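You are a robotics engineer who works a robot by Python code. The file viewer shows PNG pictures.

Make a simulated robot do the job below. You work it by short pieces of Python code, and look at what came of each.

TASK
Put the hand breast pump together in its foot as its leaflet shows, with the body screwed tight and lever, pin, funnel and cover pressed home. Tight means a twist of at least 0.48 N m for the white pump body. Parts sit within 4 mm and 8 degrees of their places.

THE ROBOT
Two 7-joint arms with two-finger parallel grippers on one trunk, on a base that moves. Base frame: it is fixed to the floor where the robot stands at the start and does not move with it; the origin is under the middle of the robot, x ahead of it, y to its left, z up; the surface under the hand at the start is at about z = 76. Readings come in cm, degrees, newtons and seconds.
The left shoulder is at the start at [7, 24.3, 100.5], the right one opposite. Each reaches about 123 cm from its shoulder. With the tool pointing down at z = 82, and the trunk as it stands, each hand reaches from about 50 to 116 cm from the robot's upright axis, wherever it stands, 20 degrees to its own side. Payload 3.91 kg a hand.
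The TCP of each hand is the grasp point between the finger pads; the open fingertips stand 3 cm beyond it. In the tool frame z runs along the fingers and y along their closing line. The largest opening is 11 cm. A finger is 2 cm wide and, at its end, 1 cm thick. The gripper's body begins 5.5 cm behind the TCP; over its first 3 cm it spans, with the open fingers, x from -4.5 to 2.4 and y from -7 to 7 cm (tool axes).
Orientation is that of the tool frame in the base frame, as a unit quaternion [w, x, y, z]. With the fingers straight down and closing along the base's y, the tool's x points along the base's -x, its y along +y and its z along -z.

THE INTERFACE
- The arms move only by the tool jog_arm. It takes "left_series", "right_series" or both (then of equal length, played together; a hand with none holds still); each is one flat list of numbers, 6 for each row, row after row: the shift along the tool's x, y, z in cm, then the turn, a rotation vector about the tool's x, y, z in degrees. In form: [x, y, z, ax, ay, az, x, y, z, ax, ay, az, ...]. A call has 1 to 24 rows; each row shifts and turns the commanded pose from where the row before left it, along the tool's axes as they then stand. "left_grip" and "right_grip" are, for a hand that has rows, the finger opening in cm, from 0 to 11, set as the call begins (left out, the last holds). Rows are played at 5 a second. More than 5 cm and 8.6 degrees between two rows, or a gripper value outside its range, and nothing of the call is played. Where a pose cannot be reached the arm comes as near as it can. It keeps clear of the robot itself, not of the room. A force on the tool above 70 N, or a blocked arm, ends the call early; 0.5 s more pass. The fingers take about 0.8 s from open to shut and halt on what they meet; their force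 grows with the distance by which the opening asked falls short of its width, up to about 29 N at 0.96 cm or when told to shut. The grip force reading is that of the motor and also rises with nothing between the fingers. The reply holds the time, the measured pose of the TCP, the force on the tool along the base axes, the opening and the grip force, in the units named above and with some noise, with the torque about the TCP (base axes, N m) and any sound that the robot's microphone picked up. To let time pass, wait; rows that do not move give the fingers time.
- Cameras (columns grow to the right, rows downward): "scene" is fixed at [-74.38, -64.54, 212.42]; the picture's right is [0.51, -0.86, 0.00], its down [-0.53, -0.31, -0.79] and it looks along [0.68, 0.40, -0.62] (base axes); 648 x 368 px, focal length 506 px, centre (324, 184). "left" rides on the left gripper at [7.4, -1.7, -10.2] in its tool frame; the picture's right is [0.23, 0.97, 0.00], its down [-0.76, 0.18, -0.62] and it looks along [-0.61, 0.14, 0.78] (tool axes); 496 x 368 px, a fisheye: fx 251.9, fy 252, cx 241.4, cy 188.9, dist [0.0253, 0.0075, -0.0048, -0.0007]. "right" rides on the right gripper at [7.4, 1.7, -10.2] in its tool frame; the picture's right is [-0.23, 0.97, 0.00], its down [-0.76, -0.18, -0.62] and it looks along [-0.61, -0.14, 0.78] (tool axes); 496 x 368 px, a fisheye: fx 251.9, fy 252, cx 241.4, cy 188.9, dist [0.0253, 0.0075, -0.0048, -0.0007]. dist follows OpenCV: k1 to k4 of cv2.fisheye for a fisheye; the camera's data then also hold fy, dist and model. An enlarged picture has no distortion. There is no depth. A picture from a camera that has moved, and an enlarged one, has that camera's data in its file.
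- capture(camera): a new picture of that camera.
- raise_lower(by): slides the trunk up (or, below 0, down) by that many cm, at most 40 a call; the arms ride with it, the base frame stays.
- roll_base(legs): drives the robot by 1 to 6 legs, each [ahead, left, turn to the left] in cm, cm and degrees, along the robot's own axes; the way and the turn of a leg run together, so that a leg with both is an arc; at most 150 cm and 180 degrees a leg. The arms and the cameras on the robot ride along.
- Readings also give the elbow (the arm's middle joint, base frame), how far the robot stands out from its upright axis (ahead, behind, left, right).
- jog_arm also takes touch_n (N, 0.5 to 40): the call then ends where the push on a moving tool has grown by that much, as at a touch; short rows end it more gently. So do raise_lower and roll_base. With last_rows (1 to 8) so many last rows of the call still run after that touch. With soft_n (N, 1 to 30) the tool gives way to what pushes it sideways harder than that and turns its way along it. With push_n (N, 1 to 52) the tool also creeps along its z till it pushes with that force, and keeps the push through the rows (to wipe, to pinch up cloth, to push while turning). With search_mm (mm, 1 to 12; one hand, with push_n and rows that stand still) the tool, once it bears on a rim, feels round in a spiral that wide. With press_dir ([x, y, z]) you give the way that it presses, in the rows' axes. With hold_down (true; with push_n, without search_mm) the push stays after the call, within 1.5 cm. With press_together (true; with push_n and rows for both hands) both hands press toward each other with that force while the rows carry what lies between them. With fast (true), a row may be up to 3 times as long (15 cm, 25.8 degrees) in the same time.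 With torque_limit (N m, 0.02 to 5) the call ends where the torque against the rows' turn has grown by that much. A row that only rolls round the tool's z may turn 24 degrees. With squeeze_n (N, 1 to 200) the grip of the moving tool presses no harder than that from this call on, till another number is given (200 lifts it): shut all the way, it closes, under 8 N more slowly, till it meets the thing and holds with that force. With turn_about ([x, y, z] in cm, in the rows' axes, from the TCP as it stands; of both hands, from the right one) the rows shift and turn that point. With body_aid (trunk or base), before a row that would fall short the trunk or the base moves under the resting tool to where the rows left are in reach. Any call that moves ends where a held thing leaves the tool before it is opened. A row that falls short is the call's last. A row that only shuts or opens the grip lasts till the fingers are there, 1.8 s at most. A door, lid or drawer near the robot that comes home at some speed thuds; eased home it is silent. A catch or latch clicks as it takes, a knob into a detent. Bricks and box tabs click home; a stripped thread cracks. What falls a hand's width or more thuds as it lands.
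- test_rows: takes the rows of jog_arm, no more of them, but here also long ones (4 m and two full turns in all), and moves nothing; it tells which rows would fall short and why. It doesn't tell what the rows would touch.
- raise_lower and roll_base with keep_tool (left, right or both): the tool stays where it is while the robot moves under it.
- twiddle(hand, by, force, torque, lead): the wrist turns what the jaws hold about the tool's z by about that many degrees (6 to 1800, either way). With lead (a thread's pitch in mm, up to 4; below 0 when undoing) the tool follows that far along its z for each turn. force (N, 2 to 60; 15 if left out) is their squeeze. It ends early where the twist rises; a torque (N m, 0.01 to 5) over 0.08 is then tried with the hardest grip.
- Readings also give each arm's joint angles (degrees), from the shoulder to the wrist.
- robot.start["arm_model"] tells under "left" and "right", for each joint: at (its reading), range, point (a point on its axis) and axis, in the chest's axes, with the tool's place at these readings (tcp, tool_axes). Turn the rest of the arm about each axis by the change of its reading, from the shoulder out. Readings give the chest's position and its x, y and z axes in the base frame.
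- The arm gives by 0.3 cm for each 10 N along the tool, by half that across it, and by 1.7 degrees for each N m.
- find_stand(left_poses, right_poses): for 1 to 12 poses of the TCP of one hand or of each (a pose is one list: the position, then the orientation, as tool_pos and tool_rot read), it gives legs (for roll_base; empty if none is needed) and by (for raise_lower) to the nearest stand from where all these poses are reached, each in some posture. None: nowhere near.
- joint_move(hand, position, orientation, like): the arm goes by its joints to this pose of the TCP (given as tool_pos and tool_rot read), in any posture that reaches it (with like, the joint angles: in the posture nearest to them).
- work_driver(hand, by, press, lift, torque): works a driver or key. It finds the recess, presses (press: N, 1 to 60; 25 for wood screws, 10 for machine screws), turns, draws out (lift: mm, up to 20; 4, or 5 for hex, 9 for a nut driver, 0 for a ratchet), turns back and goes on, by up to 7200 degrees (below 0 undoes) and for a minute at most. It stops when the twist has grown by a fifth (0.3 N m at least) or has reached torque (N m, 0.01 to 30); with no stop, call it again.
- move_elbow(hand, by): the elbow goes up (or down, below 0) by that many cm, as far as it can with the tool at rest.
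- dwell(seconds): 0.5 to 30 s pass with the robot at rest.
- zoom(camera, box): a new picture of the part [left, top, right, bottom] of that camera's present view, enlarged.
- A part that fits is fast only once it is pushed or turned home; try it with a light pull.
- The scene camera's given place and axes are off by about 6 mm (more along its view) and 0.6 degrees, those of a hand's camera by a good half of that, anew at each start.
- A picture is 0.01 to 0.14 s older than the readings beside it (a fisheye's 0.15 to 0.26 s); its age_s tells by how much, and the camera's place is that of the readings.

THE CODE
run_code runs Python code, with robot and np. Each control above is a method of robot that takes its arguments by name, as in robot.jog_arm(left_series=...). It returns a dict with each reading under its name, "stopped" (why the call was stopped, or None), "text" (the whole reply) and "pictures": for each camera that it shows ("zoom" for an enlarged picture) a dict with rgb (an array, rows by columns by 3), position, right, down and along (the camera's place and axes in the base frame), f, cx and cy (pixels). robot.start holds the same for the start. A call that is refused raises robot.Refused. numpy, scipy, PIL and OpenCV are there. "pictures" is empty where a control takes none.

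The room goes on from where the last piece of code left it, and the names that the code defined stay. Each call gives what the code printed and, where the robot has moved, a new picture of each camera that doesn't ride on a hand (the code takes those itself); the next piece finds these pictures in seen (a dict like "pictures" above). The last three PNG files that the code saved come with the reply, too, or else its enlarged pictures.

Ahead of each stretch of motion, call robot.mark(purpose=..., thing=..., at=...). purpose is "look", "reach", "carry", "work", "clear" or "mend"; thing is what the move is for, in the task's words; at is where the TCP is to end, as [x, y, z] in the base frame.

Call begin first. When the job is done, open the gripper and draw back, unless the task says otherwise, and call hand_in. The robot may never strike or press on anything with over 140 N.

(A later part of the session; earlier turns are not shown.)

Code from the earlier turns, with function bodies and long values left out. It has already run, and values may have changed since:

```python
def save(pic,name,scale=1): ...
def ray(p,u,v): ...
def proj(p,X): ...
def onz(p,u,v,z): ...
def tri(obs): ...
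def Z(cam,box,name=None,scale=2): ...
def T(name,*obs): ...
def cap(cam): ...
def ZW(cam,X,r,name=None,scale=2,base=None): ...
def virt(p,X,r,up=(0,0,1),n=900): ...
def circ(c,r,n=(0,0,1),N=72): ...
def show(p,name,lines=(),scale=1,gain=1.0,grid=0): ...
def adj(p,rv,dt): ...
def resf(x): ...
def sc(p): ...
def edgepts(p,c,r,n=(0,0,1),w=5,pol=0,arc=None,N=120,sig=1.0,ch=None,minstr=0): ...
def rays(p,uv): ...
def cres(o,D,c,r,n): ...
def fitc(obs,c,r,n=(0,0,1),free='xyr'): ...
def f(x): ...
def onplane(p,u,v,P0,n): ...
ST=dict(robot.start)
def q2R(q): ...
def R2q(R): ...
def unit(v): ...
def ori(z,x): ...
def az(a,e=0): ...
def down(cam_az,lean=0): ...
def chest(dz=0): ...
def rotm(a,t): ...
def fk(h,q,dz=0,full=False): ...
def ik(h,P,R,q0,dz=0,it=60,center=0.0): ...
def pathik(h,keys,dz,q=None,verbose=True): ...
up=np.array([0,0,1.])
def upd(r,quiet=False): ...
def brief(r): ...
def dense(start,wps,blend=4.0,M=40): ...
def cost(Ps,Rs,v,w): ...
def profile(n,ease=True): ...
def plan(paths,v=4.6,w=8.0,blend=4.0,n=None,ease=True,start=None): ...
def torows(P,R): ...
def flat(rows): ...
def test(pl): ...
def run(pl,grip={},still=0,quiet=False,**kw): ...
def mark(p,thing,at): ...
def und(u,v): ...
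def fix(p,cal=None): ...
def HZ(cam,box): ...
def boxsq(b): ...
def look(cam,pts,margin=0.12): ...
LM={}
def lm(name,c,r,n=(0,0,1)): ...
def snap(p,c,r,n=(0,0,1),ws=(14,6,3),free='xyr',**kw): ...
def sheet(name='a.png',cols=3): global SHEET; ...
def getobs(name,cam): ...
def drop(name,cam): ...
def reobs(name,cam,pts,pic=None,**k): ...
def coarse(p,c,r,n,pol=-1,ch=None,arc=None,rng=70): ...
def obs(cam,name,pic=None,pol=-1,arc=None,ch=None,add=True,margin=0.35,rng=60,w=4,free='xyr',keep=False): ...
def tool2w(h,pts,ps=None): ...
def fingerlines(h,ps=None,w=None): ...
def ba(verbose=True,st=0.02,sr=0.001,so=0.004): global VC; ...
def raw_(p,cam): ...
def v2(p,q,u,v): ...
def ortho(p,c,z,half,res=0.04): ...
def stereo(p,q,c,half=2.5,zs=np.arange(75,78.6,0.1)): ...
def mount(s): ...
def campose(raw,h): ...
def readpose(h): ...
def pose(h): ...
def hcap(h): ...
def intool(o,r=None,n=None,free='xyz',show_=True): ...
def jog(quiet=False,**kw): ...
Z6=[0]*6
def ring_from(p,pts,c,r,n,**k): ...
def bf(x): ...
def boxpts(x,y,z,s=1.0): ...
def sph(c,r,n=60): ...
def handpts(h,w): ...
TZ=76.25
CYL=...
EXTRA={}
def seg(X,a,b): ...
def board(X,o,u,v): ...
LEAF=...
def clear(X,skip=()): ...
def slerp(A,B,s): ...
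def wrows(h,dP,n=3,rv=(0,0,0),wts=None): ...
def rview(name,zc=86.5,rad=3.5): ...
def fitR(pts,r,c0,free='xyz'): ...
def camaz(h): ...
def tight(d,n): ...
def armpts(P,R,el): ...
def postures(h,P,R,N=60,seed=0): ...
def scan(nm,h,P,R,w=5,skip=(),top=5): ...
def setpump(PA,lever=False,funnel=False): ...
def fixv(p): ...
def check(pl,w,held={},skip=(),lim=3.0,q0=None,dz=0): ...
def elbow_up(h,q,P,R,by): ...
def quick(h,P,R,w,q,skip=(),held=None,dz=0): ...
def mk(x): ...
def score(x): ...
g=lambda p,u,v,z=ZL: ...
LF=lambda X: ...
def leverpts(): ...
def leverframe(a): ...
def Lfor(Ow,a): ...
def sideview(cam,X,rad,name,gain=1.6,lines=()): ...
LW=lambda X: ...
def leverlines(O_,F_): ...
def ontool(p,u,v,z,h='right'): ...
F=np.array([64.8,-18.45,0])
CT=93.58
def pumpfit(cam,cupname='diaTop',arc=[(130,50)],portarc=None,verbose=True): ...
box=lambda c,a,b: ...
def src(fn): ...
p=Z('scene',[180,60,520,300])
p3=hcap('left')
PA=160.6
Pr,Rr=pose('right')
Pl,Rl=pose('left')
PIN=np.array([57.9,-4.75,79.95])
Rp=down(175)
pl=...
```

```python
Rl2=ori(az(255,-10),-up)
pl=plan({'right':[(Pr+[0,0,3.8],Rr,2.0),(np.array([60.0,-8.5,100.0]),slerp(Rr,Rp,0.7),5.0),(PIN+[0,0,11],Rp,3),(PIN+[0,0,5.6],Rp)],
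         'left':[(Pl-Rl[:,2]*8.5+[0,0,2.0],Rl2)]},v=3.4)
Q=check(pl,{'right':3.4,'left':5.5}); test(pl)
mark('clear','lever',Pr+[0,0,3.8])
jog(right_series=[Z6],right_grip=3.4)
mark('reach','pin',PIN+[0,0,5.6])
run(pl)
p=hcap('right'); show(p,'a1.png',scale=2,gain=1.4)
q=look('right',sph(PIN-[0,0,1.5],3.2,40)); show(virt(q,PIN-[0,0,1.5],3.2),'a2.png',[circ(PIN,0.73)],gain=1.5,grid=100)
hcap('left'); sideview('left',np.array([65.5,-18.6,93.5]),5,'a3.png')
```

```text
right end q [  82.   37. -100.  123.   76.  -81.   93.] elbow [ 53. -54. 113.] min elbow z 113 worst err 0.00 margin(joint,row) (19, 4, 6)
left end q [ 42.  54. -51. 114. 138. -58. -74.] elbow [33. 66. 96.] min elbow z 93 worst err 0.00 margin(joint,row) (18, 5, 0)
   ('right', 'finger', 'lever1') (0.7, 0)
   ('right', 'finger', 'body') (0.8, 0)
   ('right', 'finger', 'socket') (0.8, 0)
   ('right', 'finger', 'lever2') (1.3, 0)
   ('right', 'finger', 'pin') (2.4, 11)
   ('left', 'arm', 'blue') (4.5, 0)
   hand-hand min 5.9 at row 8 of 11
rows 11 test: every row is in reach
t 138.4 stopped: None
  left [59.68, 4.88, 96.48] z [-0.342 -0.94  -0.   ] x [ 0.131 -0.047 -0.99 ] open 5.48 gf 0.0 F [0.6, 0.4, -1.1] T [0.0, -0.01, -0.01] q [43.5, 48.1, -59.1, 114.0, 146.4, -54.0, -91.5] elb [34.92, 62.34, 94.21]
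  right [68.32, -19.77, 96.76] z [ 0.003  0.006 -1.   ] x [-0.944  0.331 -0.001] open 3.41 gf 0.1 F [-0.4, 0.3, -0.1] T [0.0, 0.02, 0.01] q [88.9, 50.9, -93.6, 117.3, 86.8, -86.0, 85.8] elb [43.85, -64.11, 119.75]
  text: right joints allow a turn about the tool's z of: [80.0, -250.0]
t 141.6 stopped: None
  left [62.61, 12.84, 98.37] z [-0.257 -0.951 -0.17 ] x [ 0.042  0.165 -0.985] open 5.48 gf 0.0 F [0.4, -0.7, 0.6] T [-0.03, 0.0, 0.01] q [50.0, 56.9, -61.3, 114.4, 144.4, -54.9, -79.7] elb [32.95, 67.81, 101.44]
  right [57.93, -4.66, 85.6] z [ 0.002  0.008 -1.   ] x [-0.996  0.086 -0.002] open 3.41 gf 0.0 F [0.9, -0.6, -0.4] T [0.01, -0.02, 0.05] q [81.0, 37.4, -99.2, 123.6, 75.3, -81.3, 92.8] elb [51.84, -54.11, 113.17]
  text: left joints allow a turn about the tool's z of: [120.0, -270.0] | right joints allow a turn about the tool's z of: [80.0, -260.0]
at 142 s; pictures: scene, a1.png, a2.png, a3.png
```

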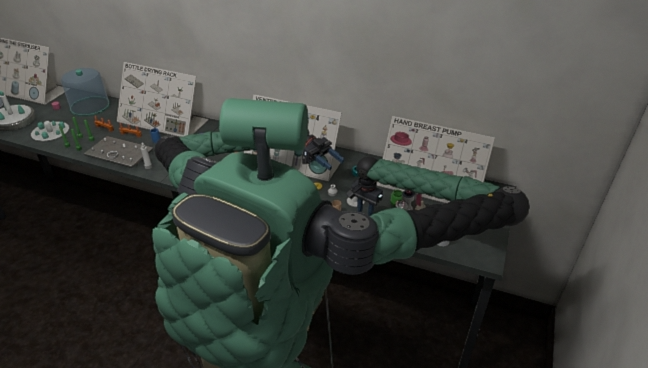

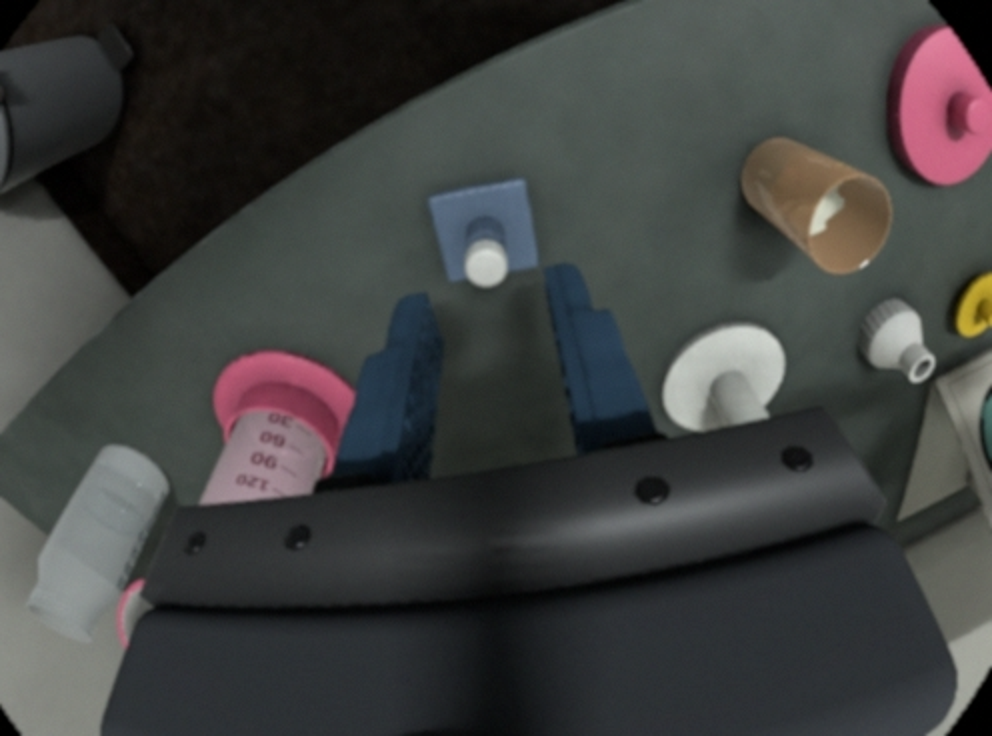

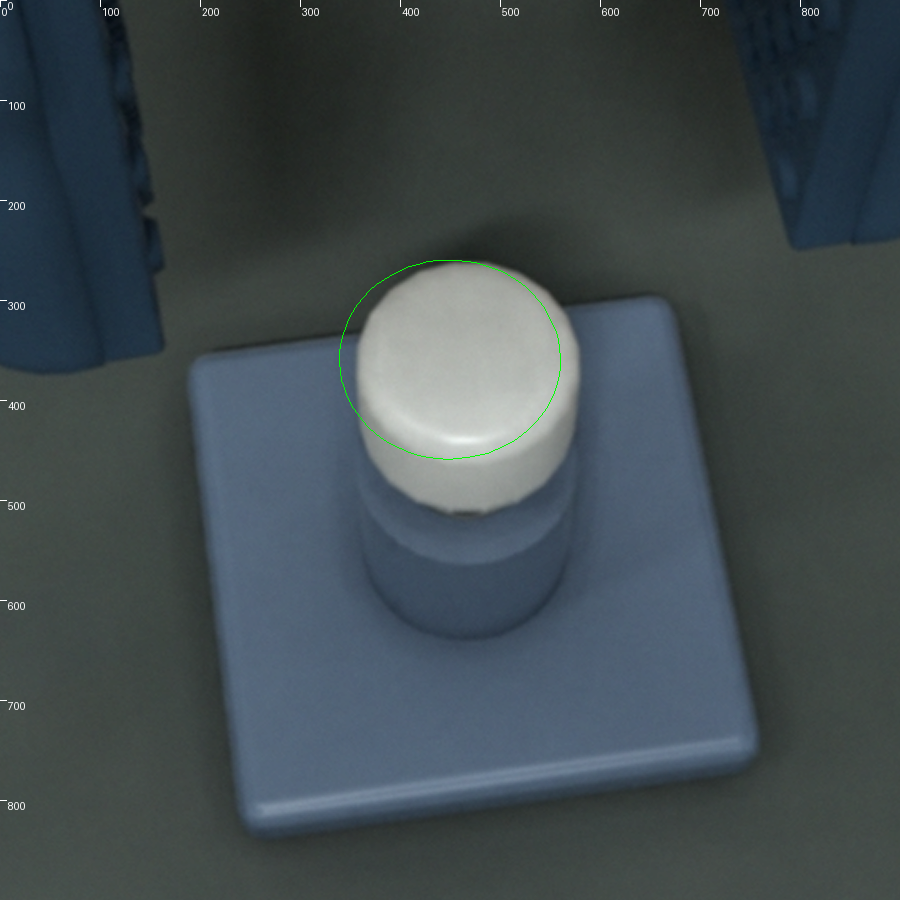

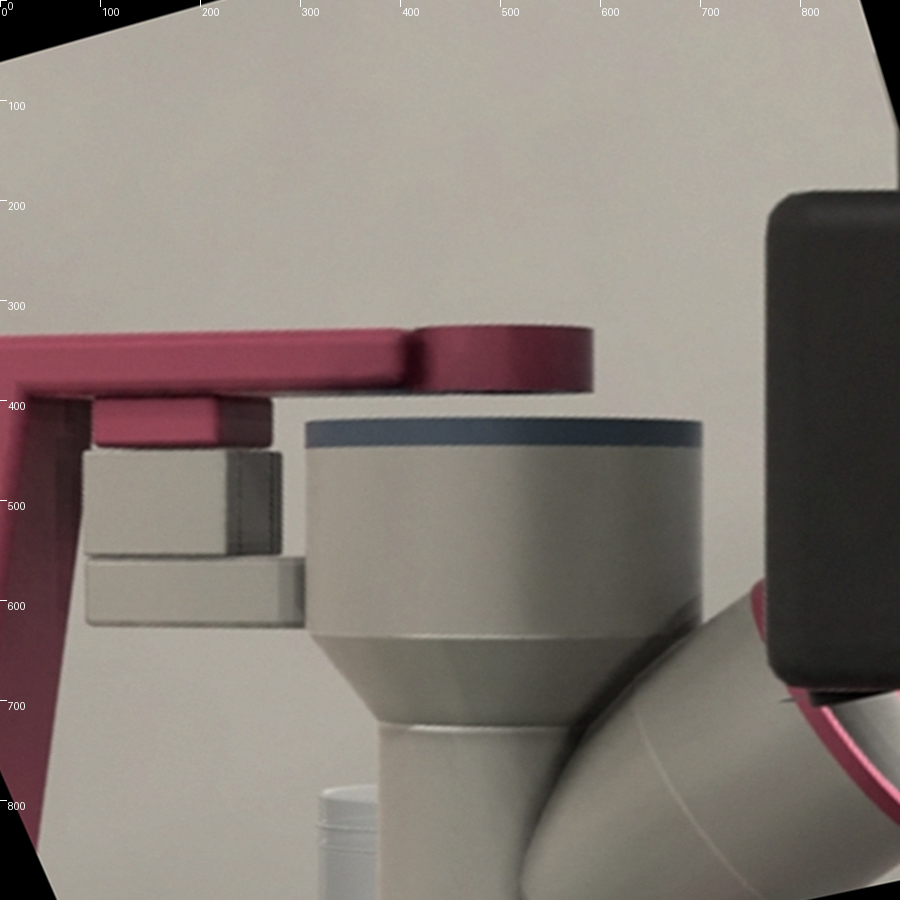

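```python
q=look('right',sph(PIN-[0,0,1.5],3.2,40)); vq=virt(q,PIN-[0,0,1.5],3.2)
Pr,Rr=pose('right'); print(Pr, ST['right_tool_pos'])
for zt in (76.55,76.65,76.75):
    cs=np.array([onz(vq,u,v,zt) for u,v in [(187,355),(672,292),(761,737),(238,812)]]); print(zt,cs.mean(0),np.linalg.norm(cs-np.roll(cs,1,0),axis=1))
# near bottom edge
print(onz(vq,500,806,TZ), onz(vq,500,775,76.65))
def cyl(vq,uvs,z,r=None):
    X=np.array([onz(vq,u,v,z) for u,v in uvs])[:,:2]
    A=np.c_[2*X,np.ones(len(X))]; s=np.linalg.lstsq(A,(X**2).sum(1),rcond=None)[0]; return np.round(s[:2],3),round(np.sqrt(s[2]+s[:2]@s[:2]),3)
print('tube base',cyl(vq,[(364,550),(385,600),(467,639),(545,605),(570,550)],76.65))
for z in (77.8,78.0,78.2): print('tube top',z,cyl(vq,[(360,470),(385,527),(467,563),(550,528),(575,470)],z))
for z in (78.9,79.1,79.3): print('head bot',z,cyl(vq,[(360,410),(385,474),(467,514),(548,477),(576,410)],z))
for z in (79.7,79.9,80.1): print('head top',z,cyl(vq,[(357,360),(390,290),(467,262),(545,290),(579,355)],z))
q2=look('right',sph(PIN-[0,0,1.0],1.6,40)); v2=virt(q2,PIN+[0,-0.1,-1.0],1.5); show(v2,'a2.png',gain=1.3,grid=100)
```

```text
[57.949 -4.77  85.488] [57.93, -4.66, 85.6]
76.55 [57.94  -4.879 76.55 ] [3.815 3.944 3.801 3.961]
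76.65 [57.901 -4.868 76.65 ] [3.796 3.924 3.782 3.941]
76.75 [57.863 -4.856 76.75 ] [3.776 3.904 3.762 3.921]
[55.901 -4.588 76.25 ] [56.019 -4.615 76.65 ]
tube base (array([57.89 , -4.883]), np.float64(0.797))
tube top 77.8 (array([58.045, -4.924]), np.float64(0.792))
tube top 78.0 (array([57.961, -4.9  ]), np.float64(0.783))
tube top 78.2 (array([57.877, -4.875]), np.float64(0.775))
head bot 78.9 (array([57.948, -4.893]), np.float64(0.749))
head bot 79.1 (array([57.86 , -4.867]), np.float64(0.74))
head bot 79.3 (array([57.772, -4.841]), np.float64(0.732))
head top 79.7 (array([57.967, -4.894]), np.float64(0.745))
head top 79.9 (array([57.874, -4.867]), np.float64(0.736))
head top 80.1 (array([57.782, -4.839]), np.float64(0.727))
at 142 s; pictures: a2.png
```

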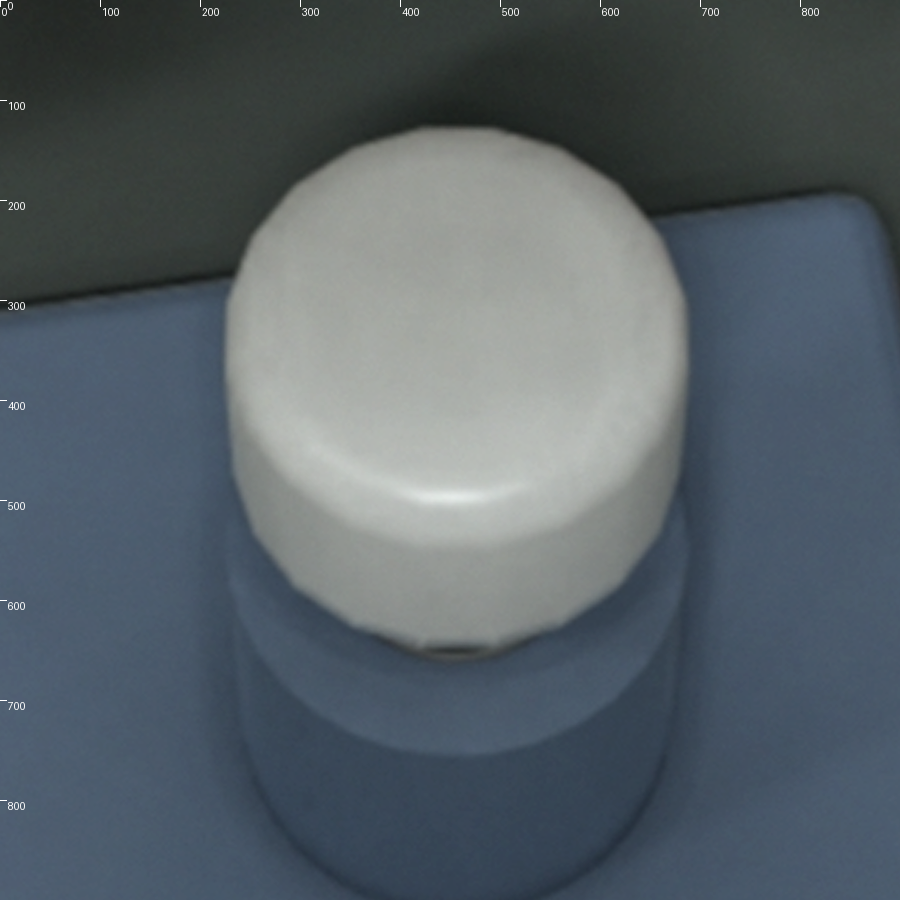

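```python
PIN=np.array([57.89,-4.88,80.0])
tg=np.array([57.89,-4.88,82.17])
mark('reach','pin',tg)
jog(right_series=wrows('right',tg-Pr,4,wts=[3,3,2,1]),right_grip=2.6)
Pr,Rr=pose('right'); print(Pr)
q2=look('right',sph(PIN-[0,0,1.0],2.6,40)); v2=virt(q2,PIN+[0,0,-0.8],2.4); show(v2,'a2.png',[circ(PIN-[0,0,0.13],0.74),circ(PIN-[0,0,0.97],0.74)]+fingerlines('right'),gain=1.4,grid=100)
```

```text
t 142.9 stopped: None
  left [62.6, 12.82, 98.38] z [-0.257 -0.951 -0.17 ] x [ 0.042  0.165 -0.985] open 5.48 gf 0.0 F [-0.2, -0.4, -0.2] T [0.0, 0.02, -0.01] q [50.0, 56.9, -61.3, 114.4, 144.4, -54.9, -79.7] elb [32.95, 67.81, 101.44]
  right [57.92, -4.96, 82.03] z [ 0.     0.008 -1.   ] x [-0.996  0.086  0.   ] open 2.57 gf 0.0 F [1.4, 0.3, 0.5] T [-0.01, 0.02, 0.02] q [79.2, 37.1, -101.2, 122.2, 72.5, -79.4, 92.5] elb [51.28, -54.03, 111.46]
  text: right joints allow a turn about the tool's z of: [80.0, -270.0]
[58.075 -5.013 82.071]
at 143 s; pictures: scene, a2.png
```

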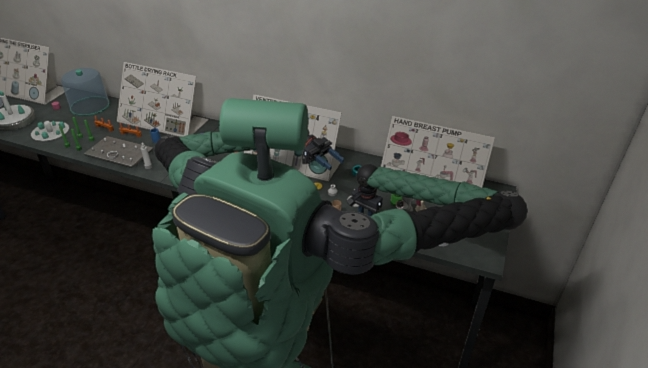

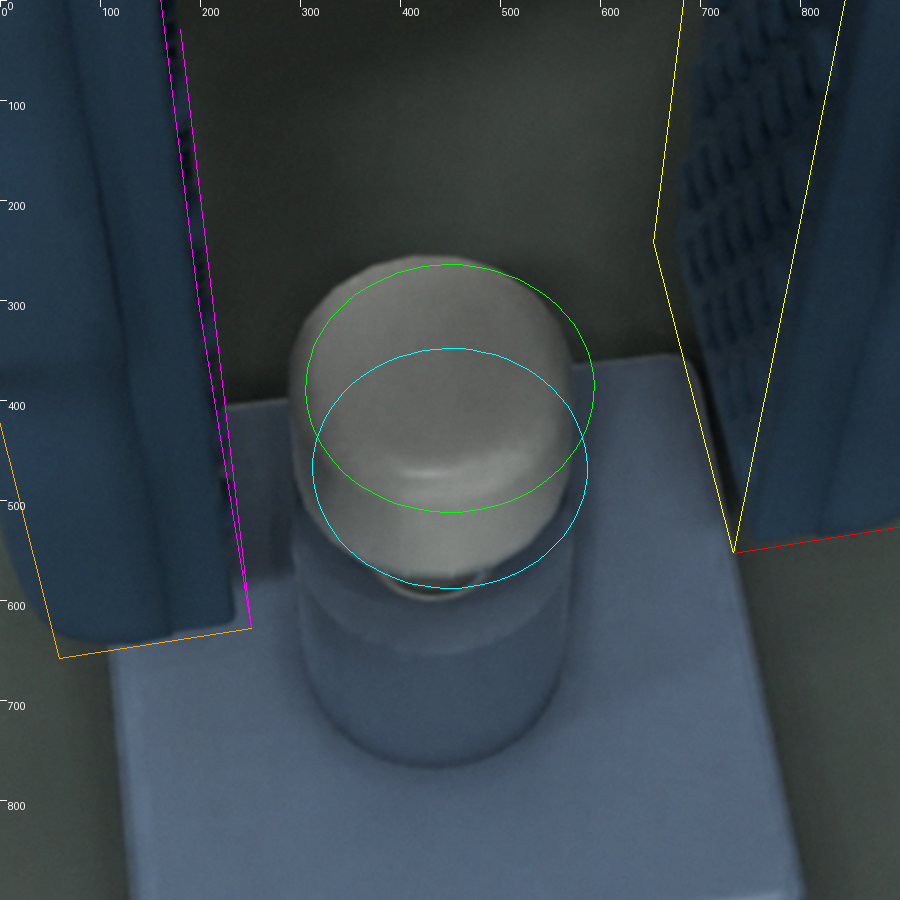

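```python
print('tube base',cyl(v2,[(299,660),(330,729),(432,768),(535,730),(567,660)],76.65))
print('tube top',cyl(v2,[(294,545),(330,617),(432,654),(535,617),(570,545)],78.17))
print('head top',cyl(v2,[(290,375),(325,296),(432,255),(540,296),(573,375)],79.87))
c=np.r_[cyl(v2,[(290,375),(325,296),(432,255),(540,296),(573,375)],79.87)[0],79.87]
print(Rr.T@(c-Pr))
for nm,(u,v) in dict(L=(234,620),R=(752,542)).items():
    o=Rr.T@(v2['position']-Pr); d=Rr.T@ray(v2,u,v); print(nm,o+d*(1.0-o[0])/d[0], o+d*(3.0-o[2])/d[2])
```

```text
tube base (array([57.993, -4.801]), np.float64(0.827))
tube top (array([57.982, -4.801]), np.float64(0.787))
head top (array([57.988, -4.809]), np.float64(0.729))
[0.106 0.178 2.203]
L [1.    1.367 2.874] [0.937 1.366 3.   ]
R [ 1.    -1.376  2.902] [ 0.951 -1.397  3.   ]
at 143 s; pictures: none, as the robot has not moved
```

```python
mark('reach','pin',[57.99,-4.8,82.1])
jog(right_series=[[0.08,0.16,-0.03,0,0,0]],quiet=True)
jog(right_series=[Z6],right_grip=0)
Pr,Rr=pose('right'); print(Pr)
q2=look('right',sph(PIN-[0,0,1.0],2.6,40)); v2=virt(q2,PIN+[0,0,-0.8],2.4); show(v2,'a1.png',gain=1.6,grid=100)
```

```text
t 144.0 stopped: None
  left [62.6, 12.84, 98.37] z [-0.258 -0.951 -0.171] x [ 0.041  0.166 -0.985] open 5.48 gf 0.0 F [-0.3, -0.4, 0.4] T [-0.01, -0.01, -0.03] q [50.0, 56.9, -61.3, 114.4, 144.4, -54.9, -79.7] elb [32.95, 67.81, 101.44]
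  right [57.98, -4.72, 82.18] z [ 0.     0.008 -1.   ] x [-0.996  0.086  0.   ] open 1.37 gf 28.8 F [0.0, 0.3, 0.0] T [0.0, 0.0, -0.03] q [79.2, 36.8, -101.1, 122.2, 72.6, -79.6, 92.7] elb [51.61, -53.78, 111.49]
  text: right joints allow a turn about the tool's z of: [80.0, -270.0]
[58.05  -4.775 82.171]
at 144 s; pictures: scene, a1.png
```

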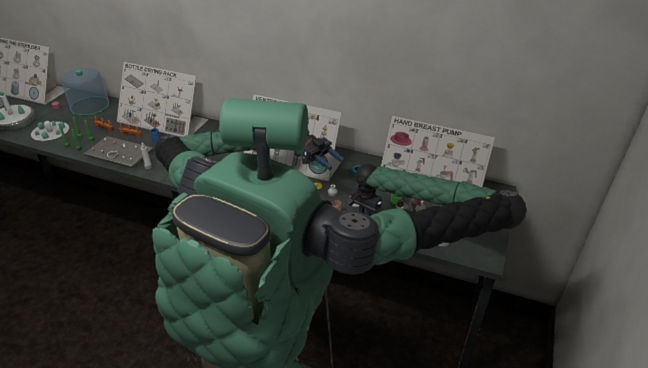

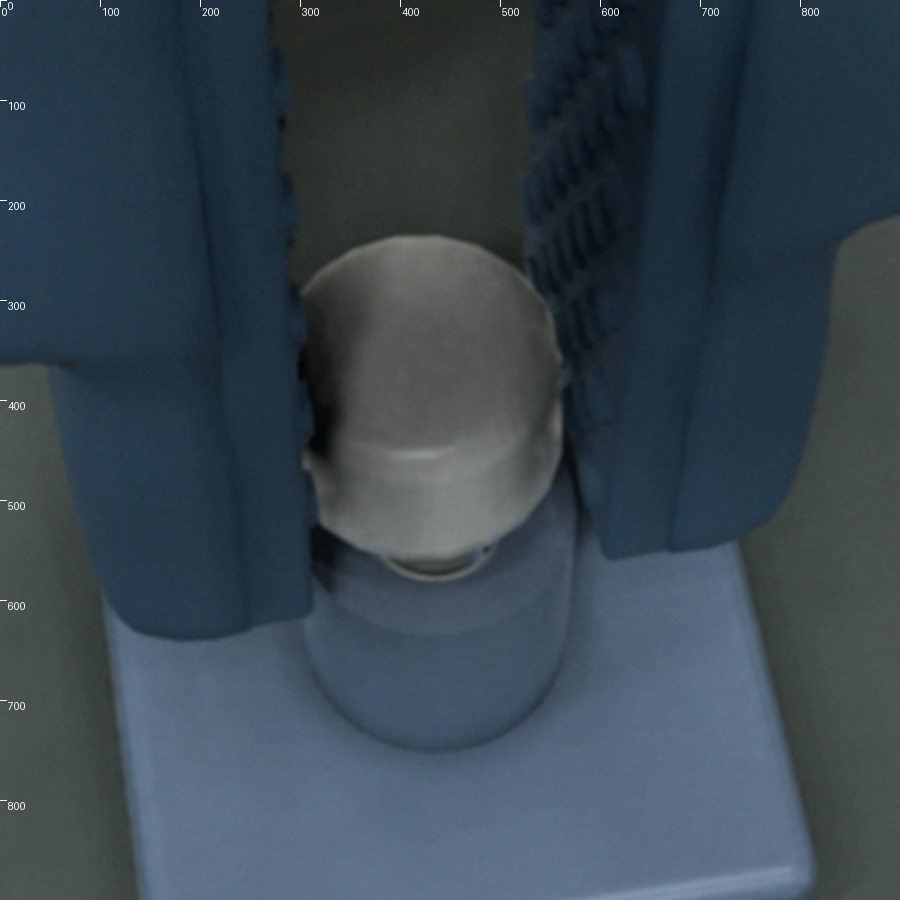

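```python
mark('carry','pin',[F[0],F[1],CT+1.27+3+3.2])
jog(right_series=wrows('right',[0,0,4.5],4,wts=[0.6,1,1.4,1.5]))
Pr,Rr=pose('right'); print(Pr)
X=tool2w('right',[[0,0,4.2]])[0]
q2=look('right',sph(X,3.0,40)); v2=virt(q2,X,2.8); show(v2,'a1.png',[tool2w('right',[[0,0,2],[0,0,5.6]])],gain=1.6,grid=100)
show(hcap('right'),'a2.png',scale=2,gain=1.4)
```

```text
t 145.2 stopped: None
  left [62.59, 12.85, 98.37] z [-0.258 -0.951 -0.171] x [ 0.041  0.166 -0.985] open 5.48 gf 0.0 F [0.3, -0.1, -0.4] T [0.03, 0.02, 0.04] q [50.0, 56.9, -61.3, 114.4, 144.4, -54.9, -79.7] elb [32.95, 67.81, 101.44]
  right [57.89, -4.6, 86.74] z [-0.002  0.008 -1.   ] x [-0.996  0.086  0.002] open 1.37 gf 29.1 F [0.3, 0.1, 0.2] T [0.0, 0.0, -0.03] q [81.6, 37.3, -98.4, 124.0, 76.4, -82.2, 93.0] elb [51.91, -54.23, 113.7]
  text: right joints allow a turn about the tool's z of: [80.0, -260.0]
[57.987 -4.615 86.685]
at 145 s; pictures: scene, a1.png, a2.png
```

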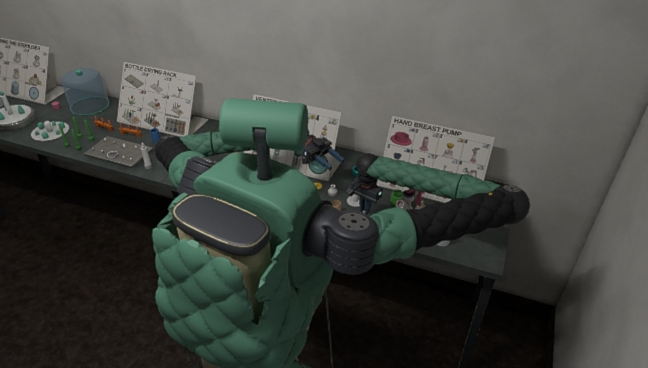

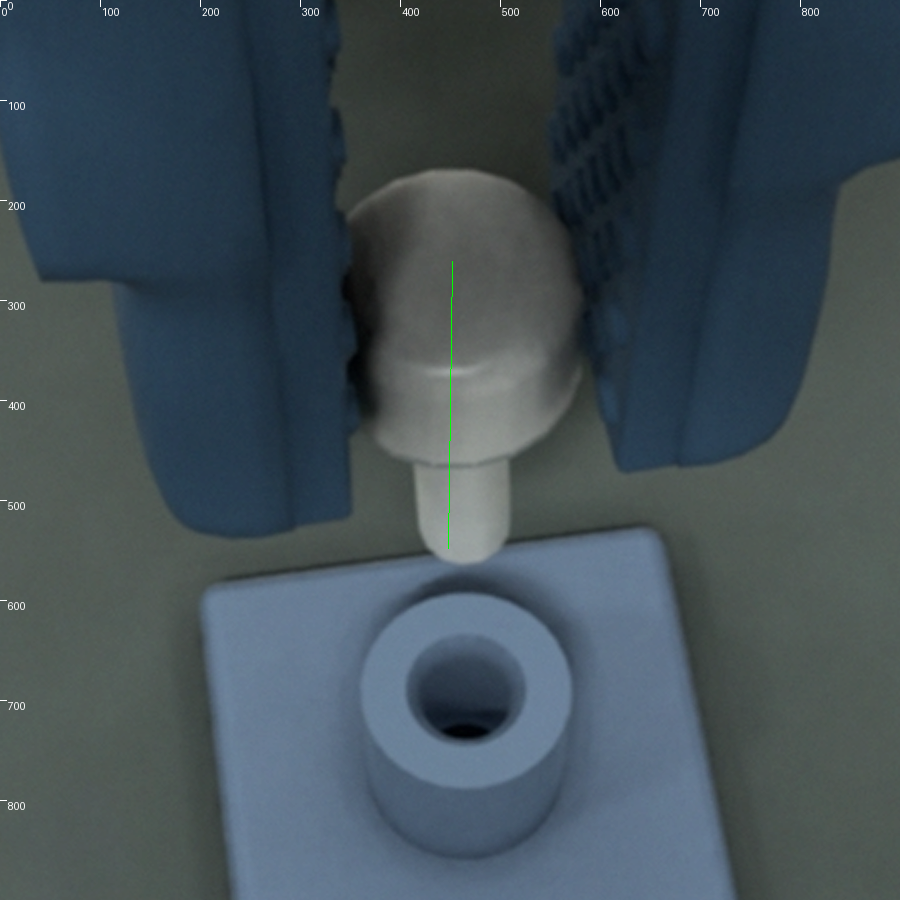

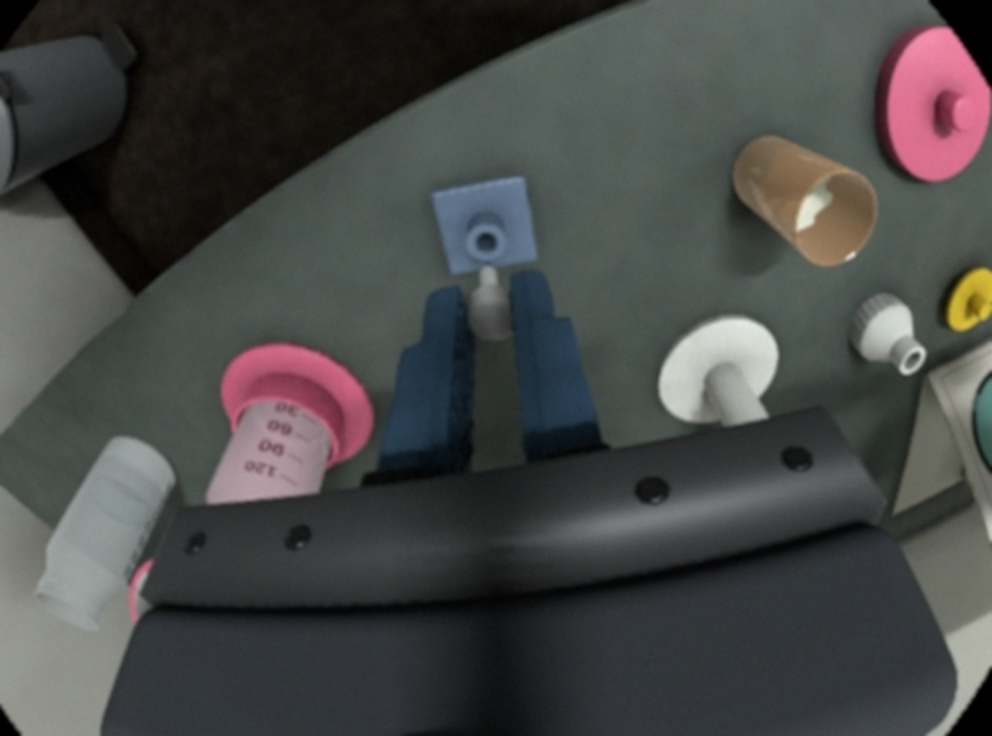

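```python
CYL['pin']=(57.95,-4.85,0.9,78.3)
tg=np.array([F[0],F[1],101.3])
Rp=down(175)
pl=plan({'right':[(np.array([58.6,-6.0,97.0]),Rp,5),(np.array([61.8,-12.5,102.6]),Rp,4),(tg+[0,0,1.2],Rp,1.5),(tg,Rp)]},v=3.6)
pinpts=np.array([[0,0,z] for z in (3,4,5,5.5)])
check(pl,{'right':1.4},held={'right':pinpts}); test(pl)
mark('carry','pin',tg)
run(pl)
Pr,Rr=pose('right'); print(Pr); hcap('left')
sv=sideview('left',np.array([F[0],F[1],95.6]),3.6,'a1.png')
X=tool2w('right',[[0,0,5.6]])[0]
q2=look('right',sph(X,3.2,40)); v2=virt(q2,X,3.0); show(v2,'a2.png',[circ(F+[0,0,CT+1.27],0.5),circ(F+[0,0,CT+1.27],1.0)],gain=1.5,grid=100)
```

```text
right end q [ 92.  51. -92. 121.  91. -89.  75.] elbow [ 44. -64. 121.] min elbow z 113 worst err 0.00 margin(joint,row) (19, 4, 2)
   ('right', 'held', 'lever1') (0.2, 9)
   ('right', 'held', 'body') (1.9, 9)
   ('right', 'finger', 'lever1') (2.7, 9)
   ('right', 'held', 'pin') (2.9, 0)
   hand-hand min 7.8 at row 1 of 9
rows 9 test: every row is in reach
t 148.3 stopped: None
  left [62.6, 12.8, 98.42] z [-0.257 -0.951 -0.17 ] x [ 0.042  0.165 -0.985] open 5.48 gf 0.0 F [0.4, -0.2, 0.4] T [-0.02, 0.02, 0.0] q [49.8, 56.9, -61.2, 114.3, 144.4, -55.0, -79.7] elb [32.95, 67.81, 101.44]
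  right [64.76, -18.45, 101.45] z [ 0.004 -0.002 -1.   ] x [-0.996  0.084 -0.004] open 1.37 gf 28.4 F [0.3, 0.7, -0.7] T [0.03, -0.02, -0.03] q [91.8, 51.5, -91.6, 122.2, 90.0, -89.0, 75.6] elb [43.63, -63.97, 122.14]
  text: right joints allow a turn about the tool's z of: [90.0, -240.0]
[ 64.835 -18.459 101.579]
at 148 s; pictures: scene, a1.png, a2.png
```

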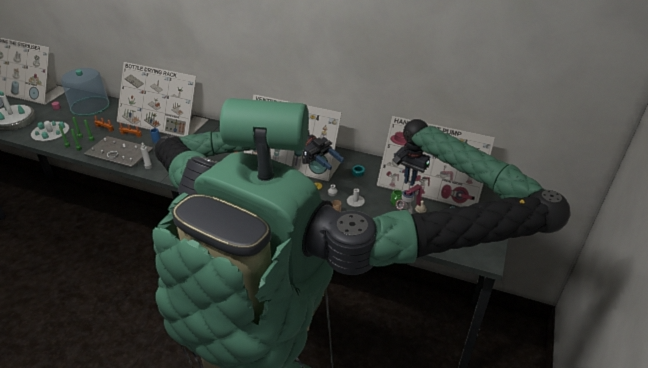

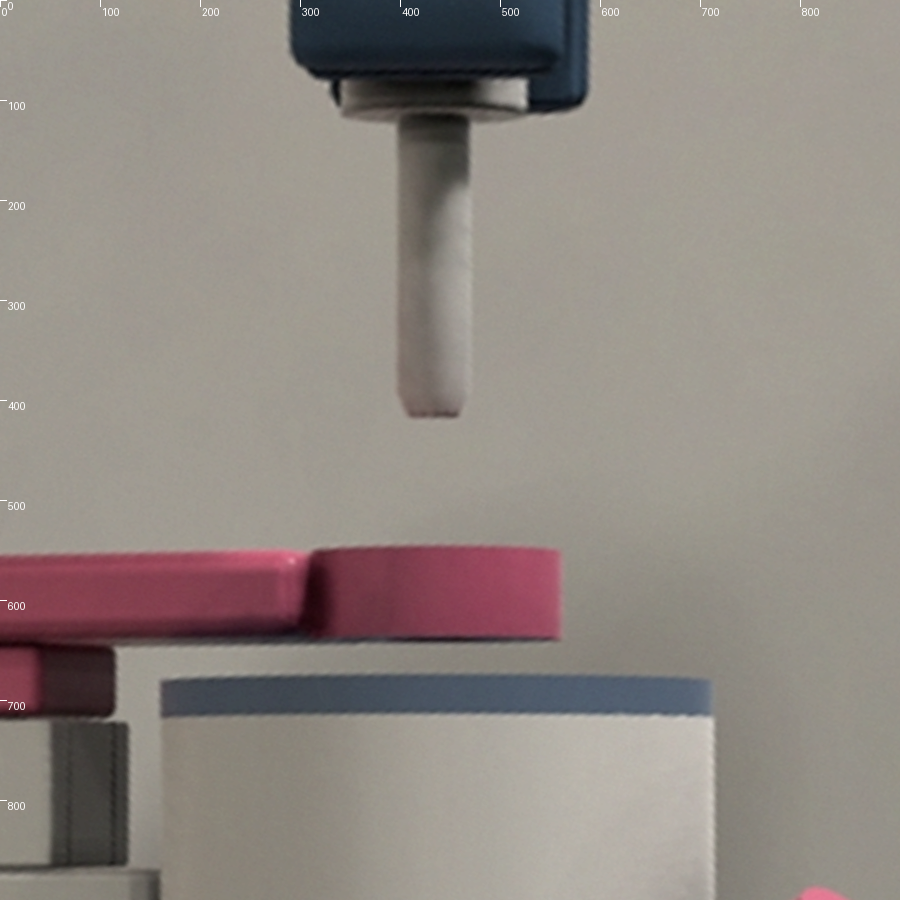

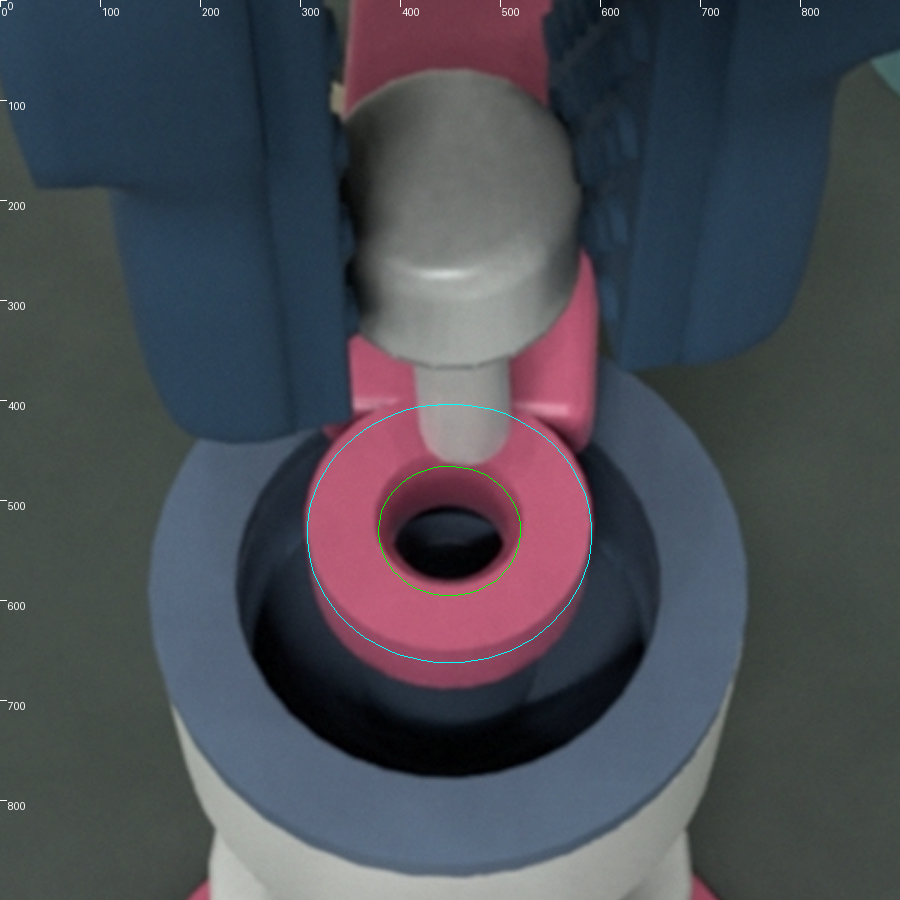

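```python
mark('work','pin',Pr+[0,0.11,-3.5])
rows=wrows('right',[0,0.10,-0.7],1)+wrows('right',[0,0,-1.2],3)
jog(right_series=rows,touch_n=3)
Pr,Rr=pose('right'); print(Pr); hcap('left')
sv=sideview('left',np.array([F[0],F[1],95.6]),3.6,'a1.png')
X=tool2w('right',[[0,0,4.6]])[0]
q2=look('right',sph(X,3.2,40)); v2=virt(q2,X,3.0); show(v2,'a2.png',gain=1.5,grid=100)
```

```text
t 149.7 stopped: None
  left [62.6, 12.8, 98.42] z [-0.257 -0.951 -0.17 ] x [ 0.042  0.165 -0.985] open 5.48 gf 0.0 F [-0.8, 0.4, -0.1] T [-0.05, -0.03, 0.01] q [49.8, 56.9, -61.2, 114.3, 144.4, -55.0, -79.7] elb [32.95, 67.81, 101.44]
  right [64.71, -18.41, 99.46] z [ 0.006 -0.    -1.   ] x [-0.996  0.086 -0.006] open 1.37 gf 28.7 F [-0.1, 0.0, 0.6] T [-0.02, 0.02, 0.0] q [90.3, 51.5, -92.3, 122.3, 88.2, -88.0, 75.7] elb [43.56, -64.1, 120.81]
  text: right joints allow a turn about the tool's z of: [90.0, -240.0]
[ 64.654 -18.317  99.54 ]
at 150 s; pictures: scene, a1.png, a2.png
```

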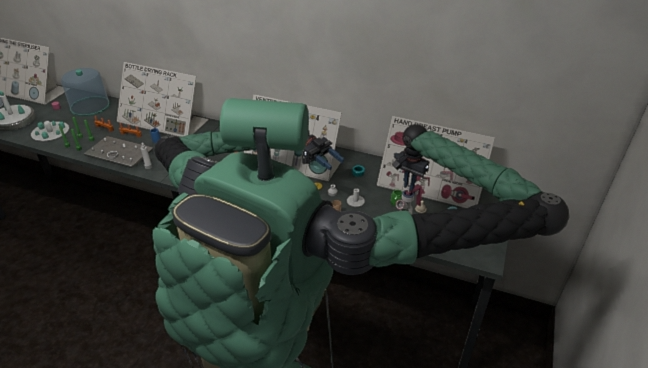

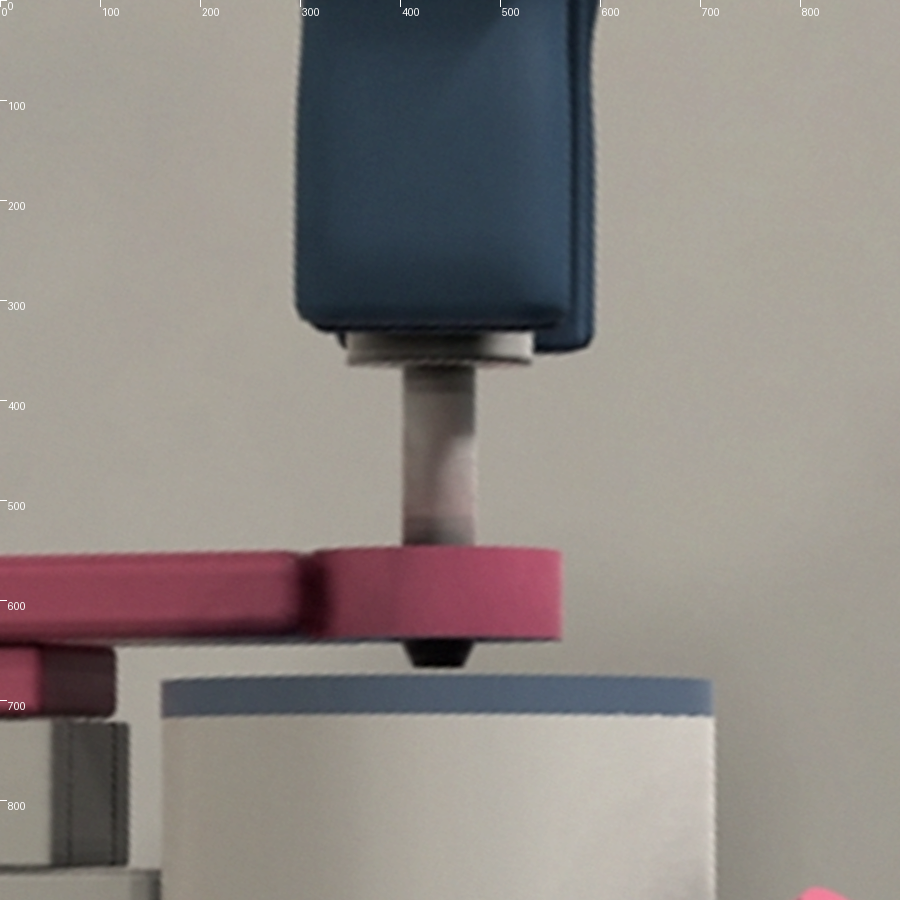

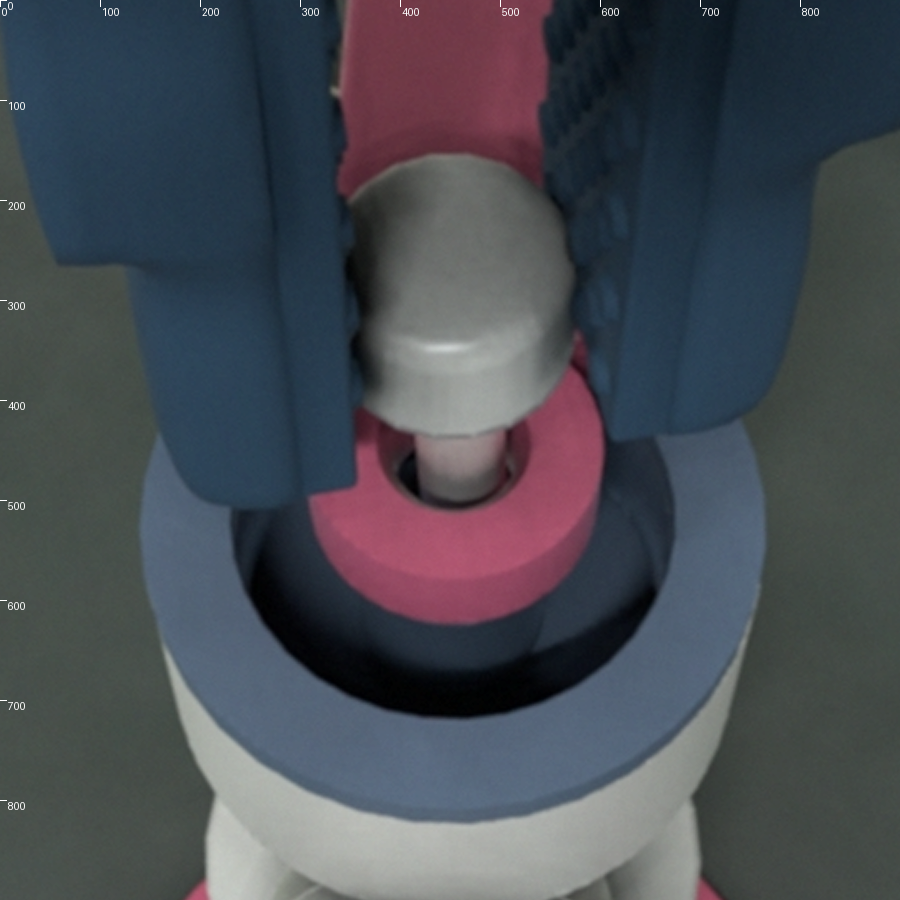

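```python
rows=wrows('right',[0,0.02,-2.0],10,wts=[3,3,2,2,2,2,1.5,1.5,1.5,1.5])
r=jog(right_series=rows,touch_n=10)
print(r['text'])
Pr,Rr=pose('right'); print(Pr); hcap('left')
sv=sideview('left',np.array([F[0],F[1],95.0]),3.0,'a1.png')
X=tool2w('right',[[0,0,3.6]])[0]
q2=look('right',sph(X,3.2,40)); v2=virt(q2,X,3.0); show(v2,'a2.png',gain=1.5,grid=100)
```

```text
t 152.3 stopped: stopped in row 10 (right hand): the force on the tool changed by as much as was asked; the commanded pose now lies on the row's line, as far along as the tool got
  left [62.6, 12.8, 98.42] z [-0.257 -0.951 -0.17 ] x [ 0.042  0.165 -0.985] open 5.48 gf 0.1 F [0.1, -0.4, -0.7] T [0.01, 0.0, -0.02] q [49.8, 56.9, -61.2, 114.3, 144.4, -55.0, -79.7] elb [32.95, 67.81, 101.44]
  right [64.61, -18.5, 98.01] z [ 0.006 -0.    -1.   ] x [-0.996  0.086 -0.006] open 1.37 gf 28.9 F [0.1, 0.0, 1.2] T [0.01, 0.04, 0.01] q [89.0, 51.5, -92.6, 122.1, 87.0, -87.2, 75.6] elb [43.6, -64.28, 119.96]
  text: right joints allow a turn about the tool's z of: [90.0, -240.0] | heard: snap | stopped in row 10 (right hand): the force on the tool changed by as much as was asked; the commanded pose now lies on the row's line, as far along as the tool got
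t: 152.3
left_tool_pos: [62.6, 12.8, 98.42]
left_tool_rot: [0.391, 0.607, 0.466, -0.512]
left_wrist_force: [0.1, -0.4, -0.7]
left_wrist_torque: [0.01, 0.0, -0.02]
left_opening: 5.48
left_gripper_force: 0.1
left_joint angles: [49.8, 56.9, -61.2, 114.3, 144.4, -55.0, -79.7]
left_elbow: [32.95, 67.81, 101.44]
right_tool_pos: [64.61, -18.5, 98.01]
right_tool_rot: [0.003, 0.043, 0.999, 0.0]
right_wrist_force: [0.1, 0.0, 1.2]
right_wrist_torque: [0.01, 0.04, 0.01]
right_opening: 1.37
right_gripper_force: 28.9
right_joint angles: [89.0, 51.5, -92.6, 122.1, 87.0, -87.2, 75.6]
right_elbow: [43.6, -64.28, 119.96]
right joints allow a turn about the tool's z of: [90.0, -240.0]
trunk travel left (down, up): [-65.3, 28.7]
robot x, y, heading: [-0.14, 0.27, -0.1]
stands out: [74.0, 27.0, 77.3, 72.2]
chest position: [1.11, 0.06, 120.69]
chest axes: [[1.0, 0.0, -0.0085], [0.0, 1.0, -0.0005], [0.0085, 0.0005, 1.0]]
heard: snap
stopped in row 10 (right hand): the force on the tool changed by as much as was asked; the commanded pose now lies on the row's line, as far along as the tool got
[ 64.726 -18.432  97.936]
at 152 s; pictures: scene, a1.png, a2.png
```

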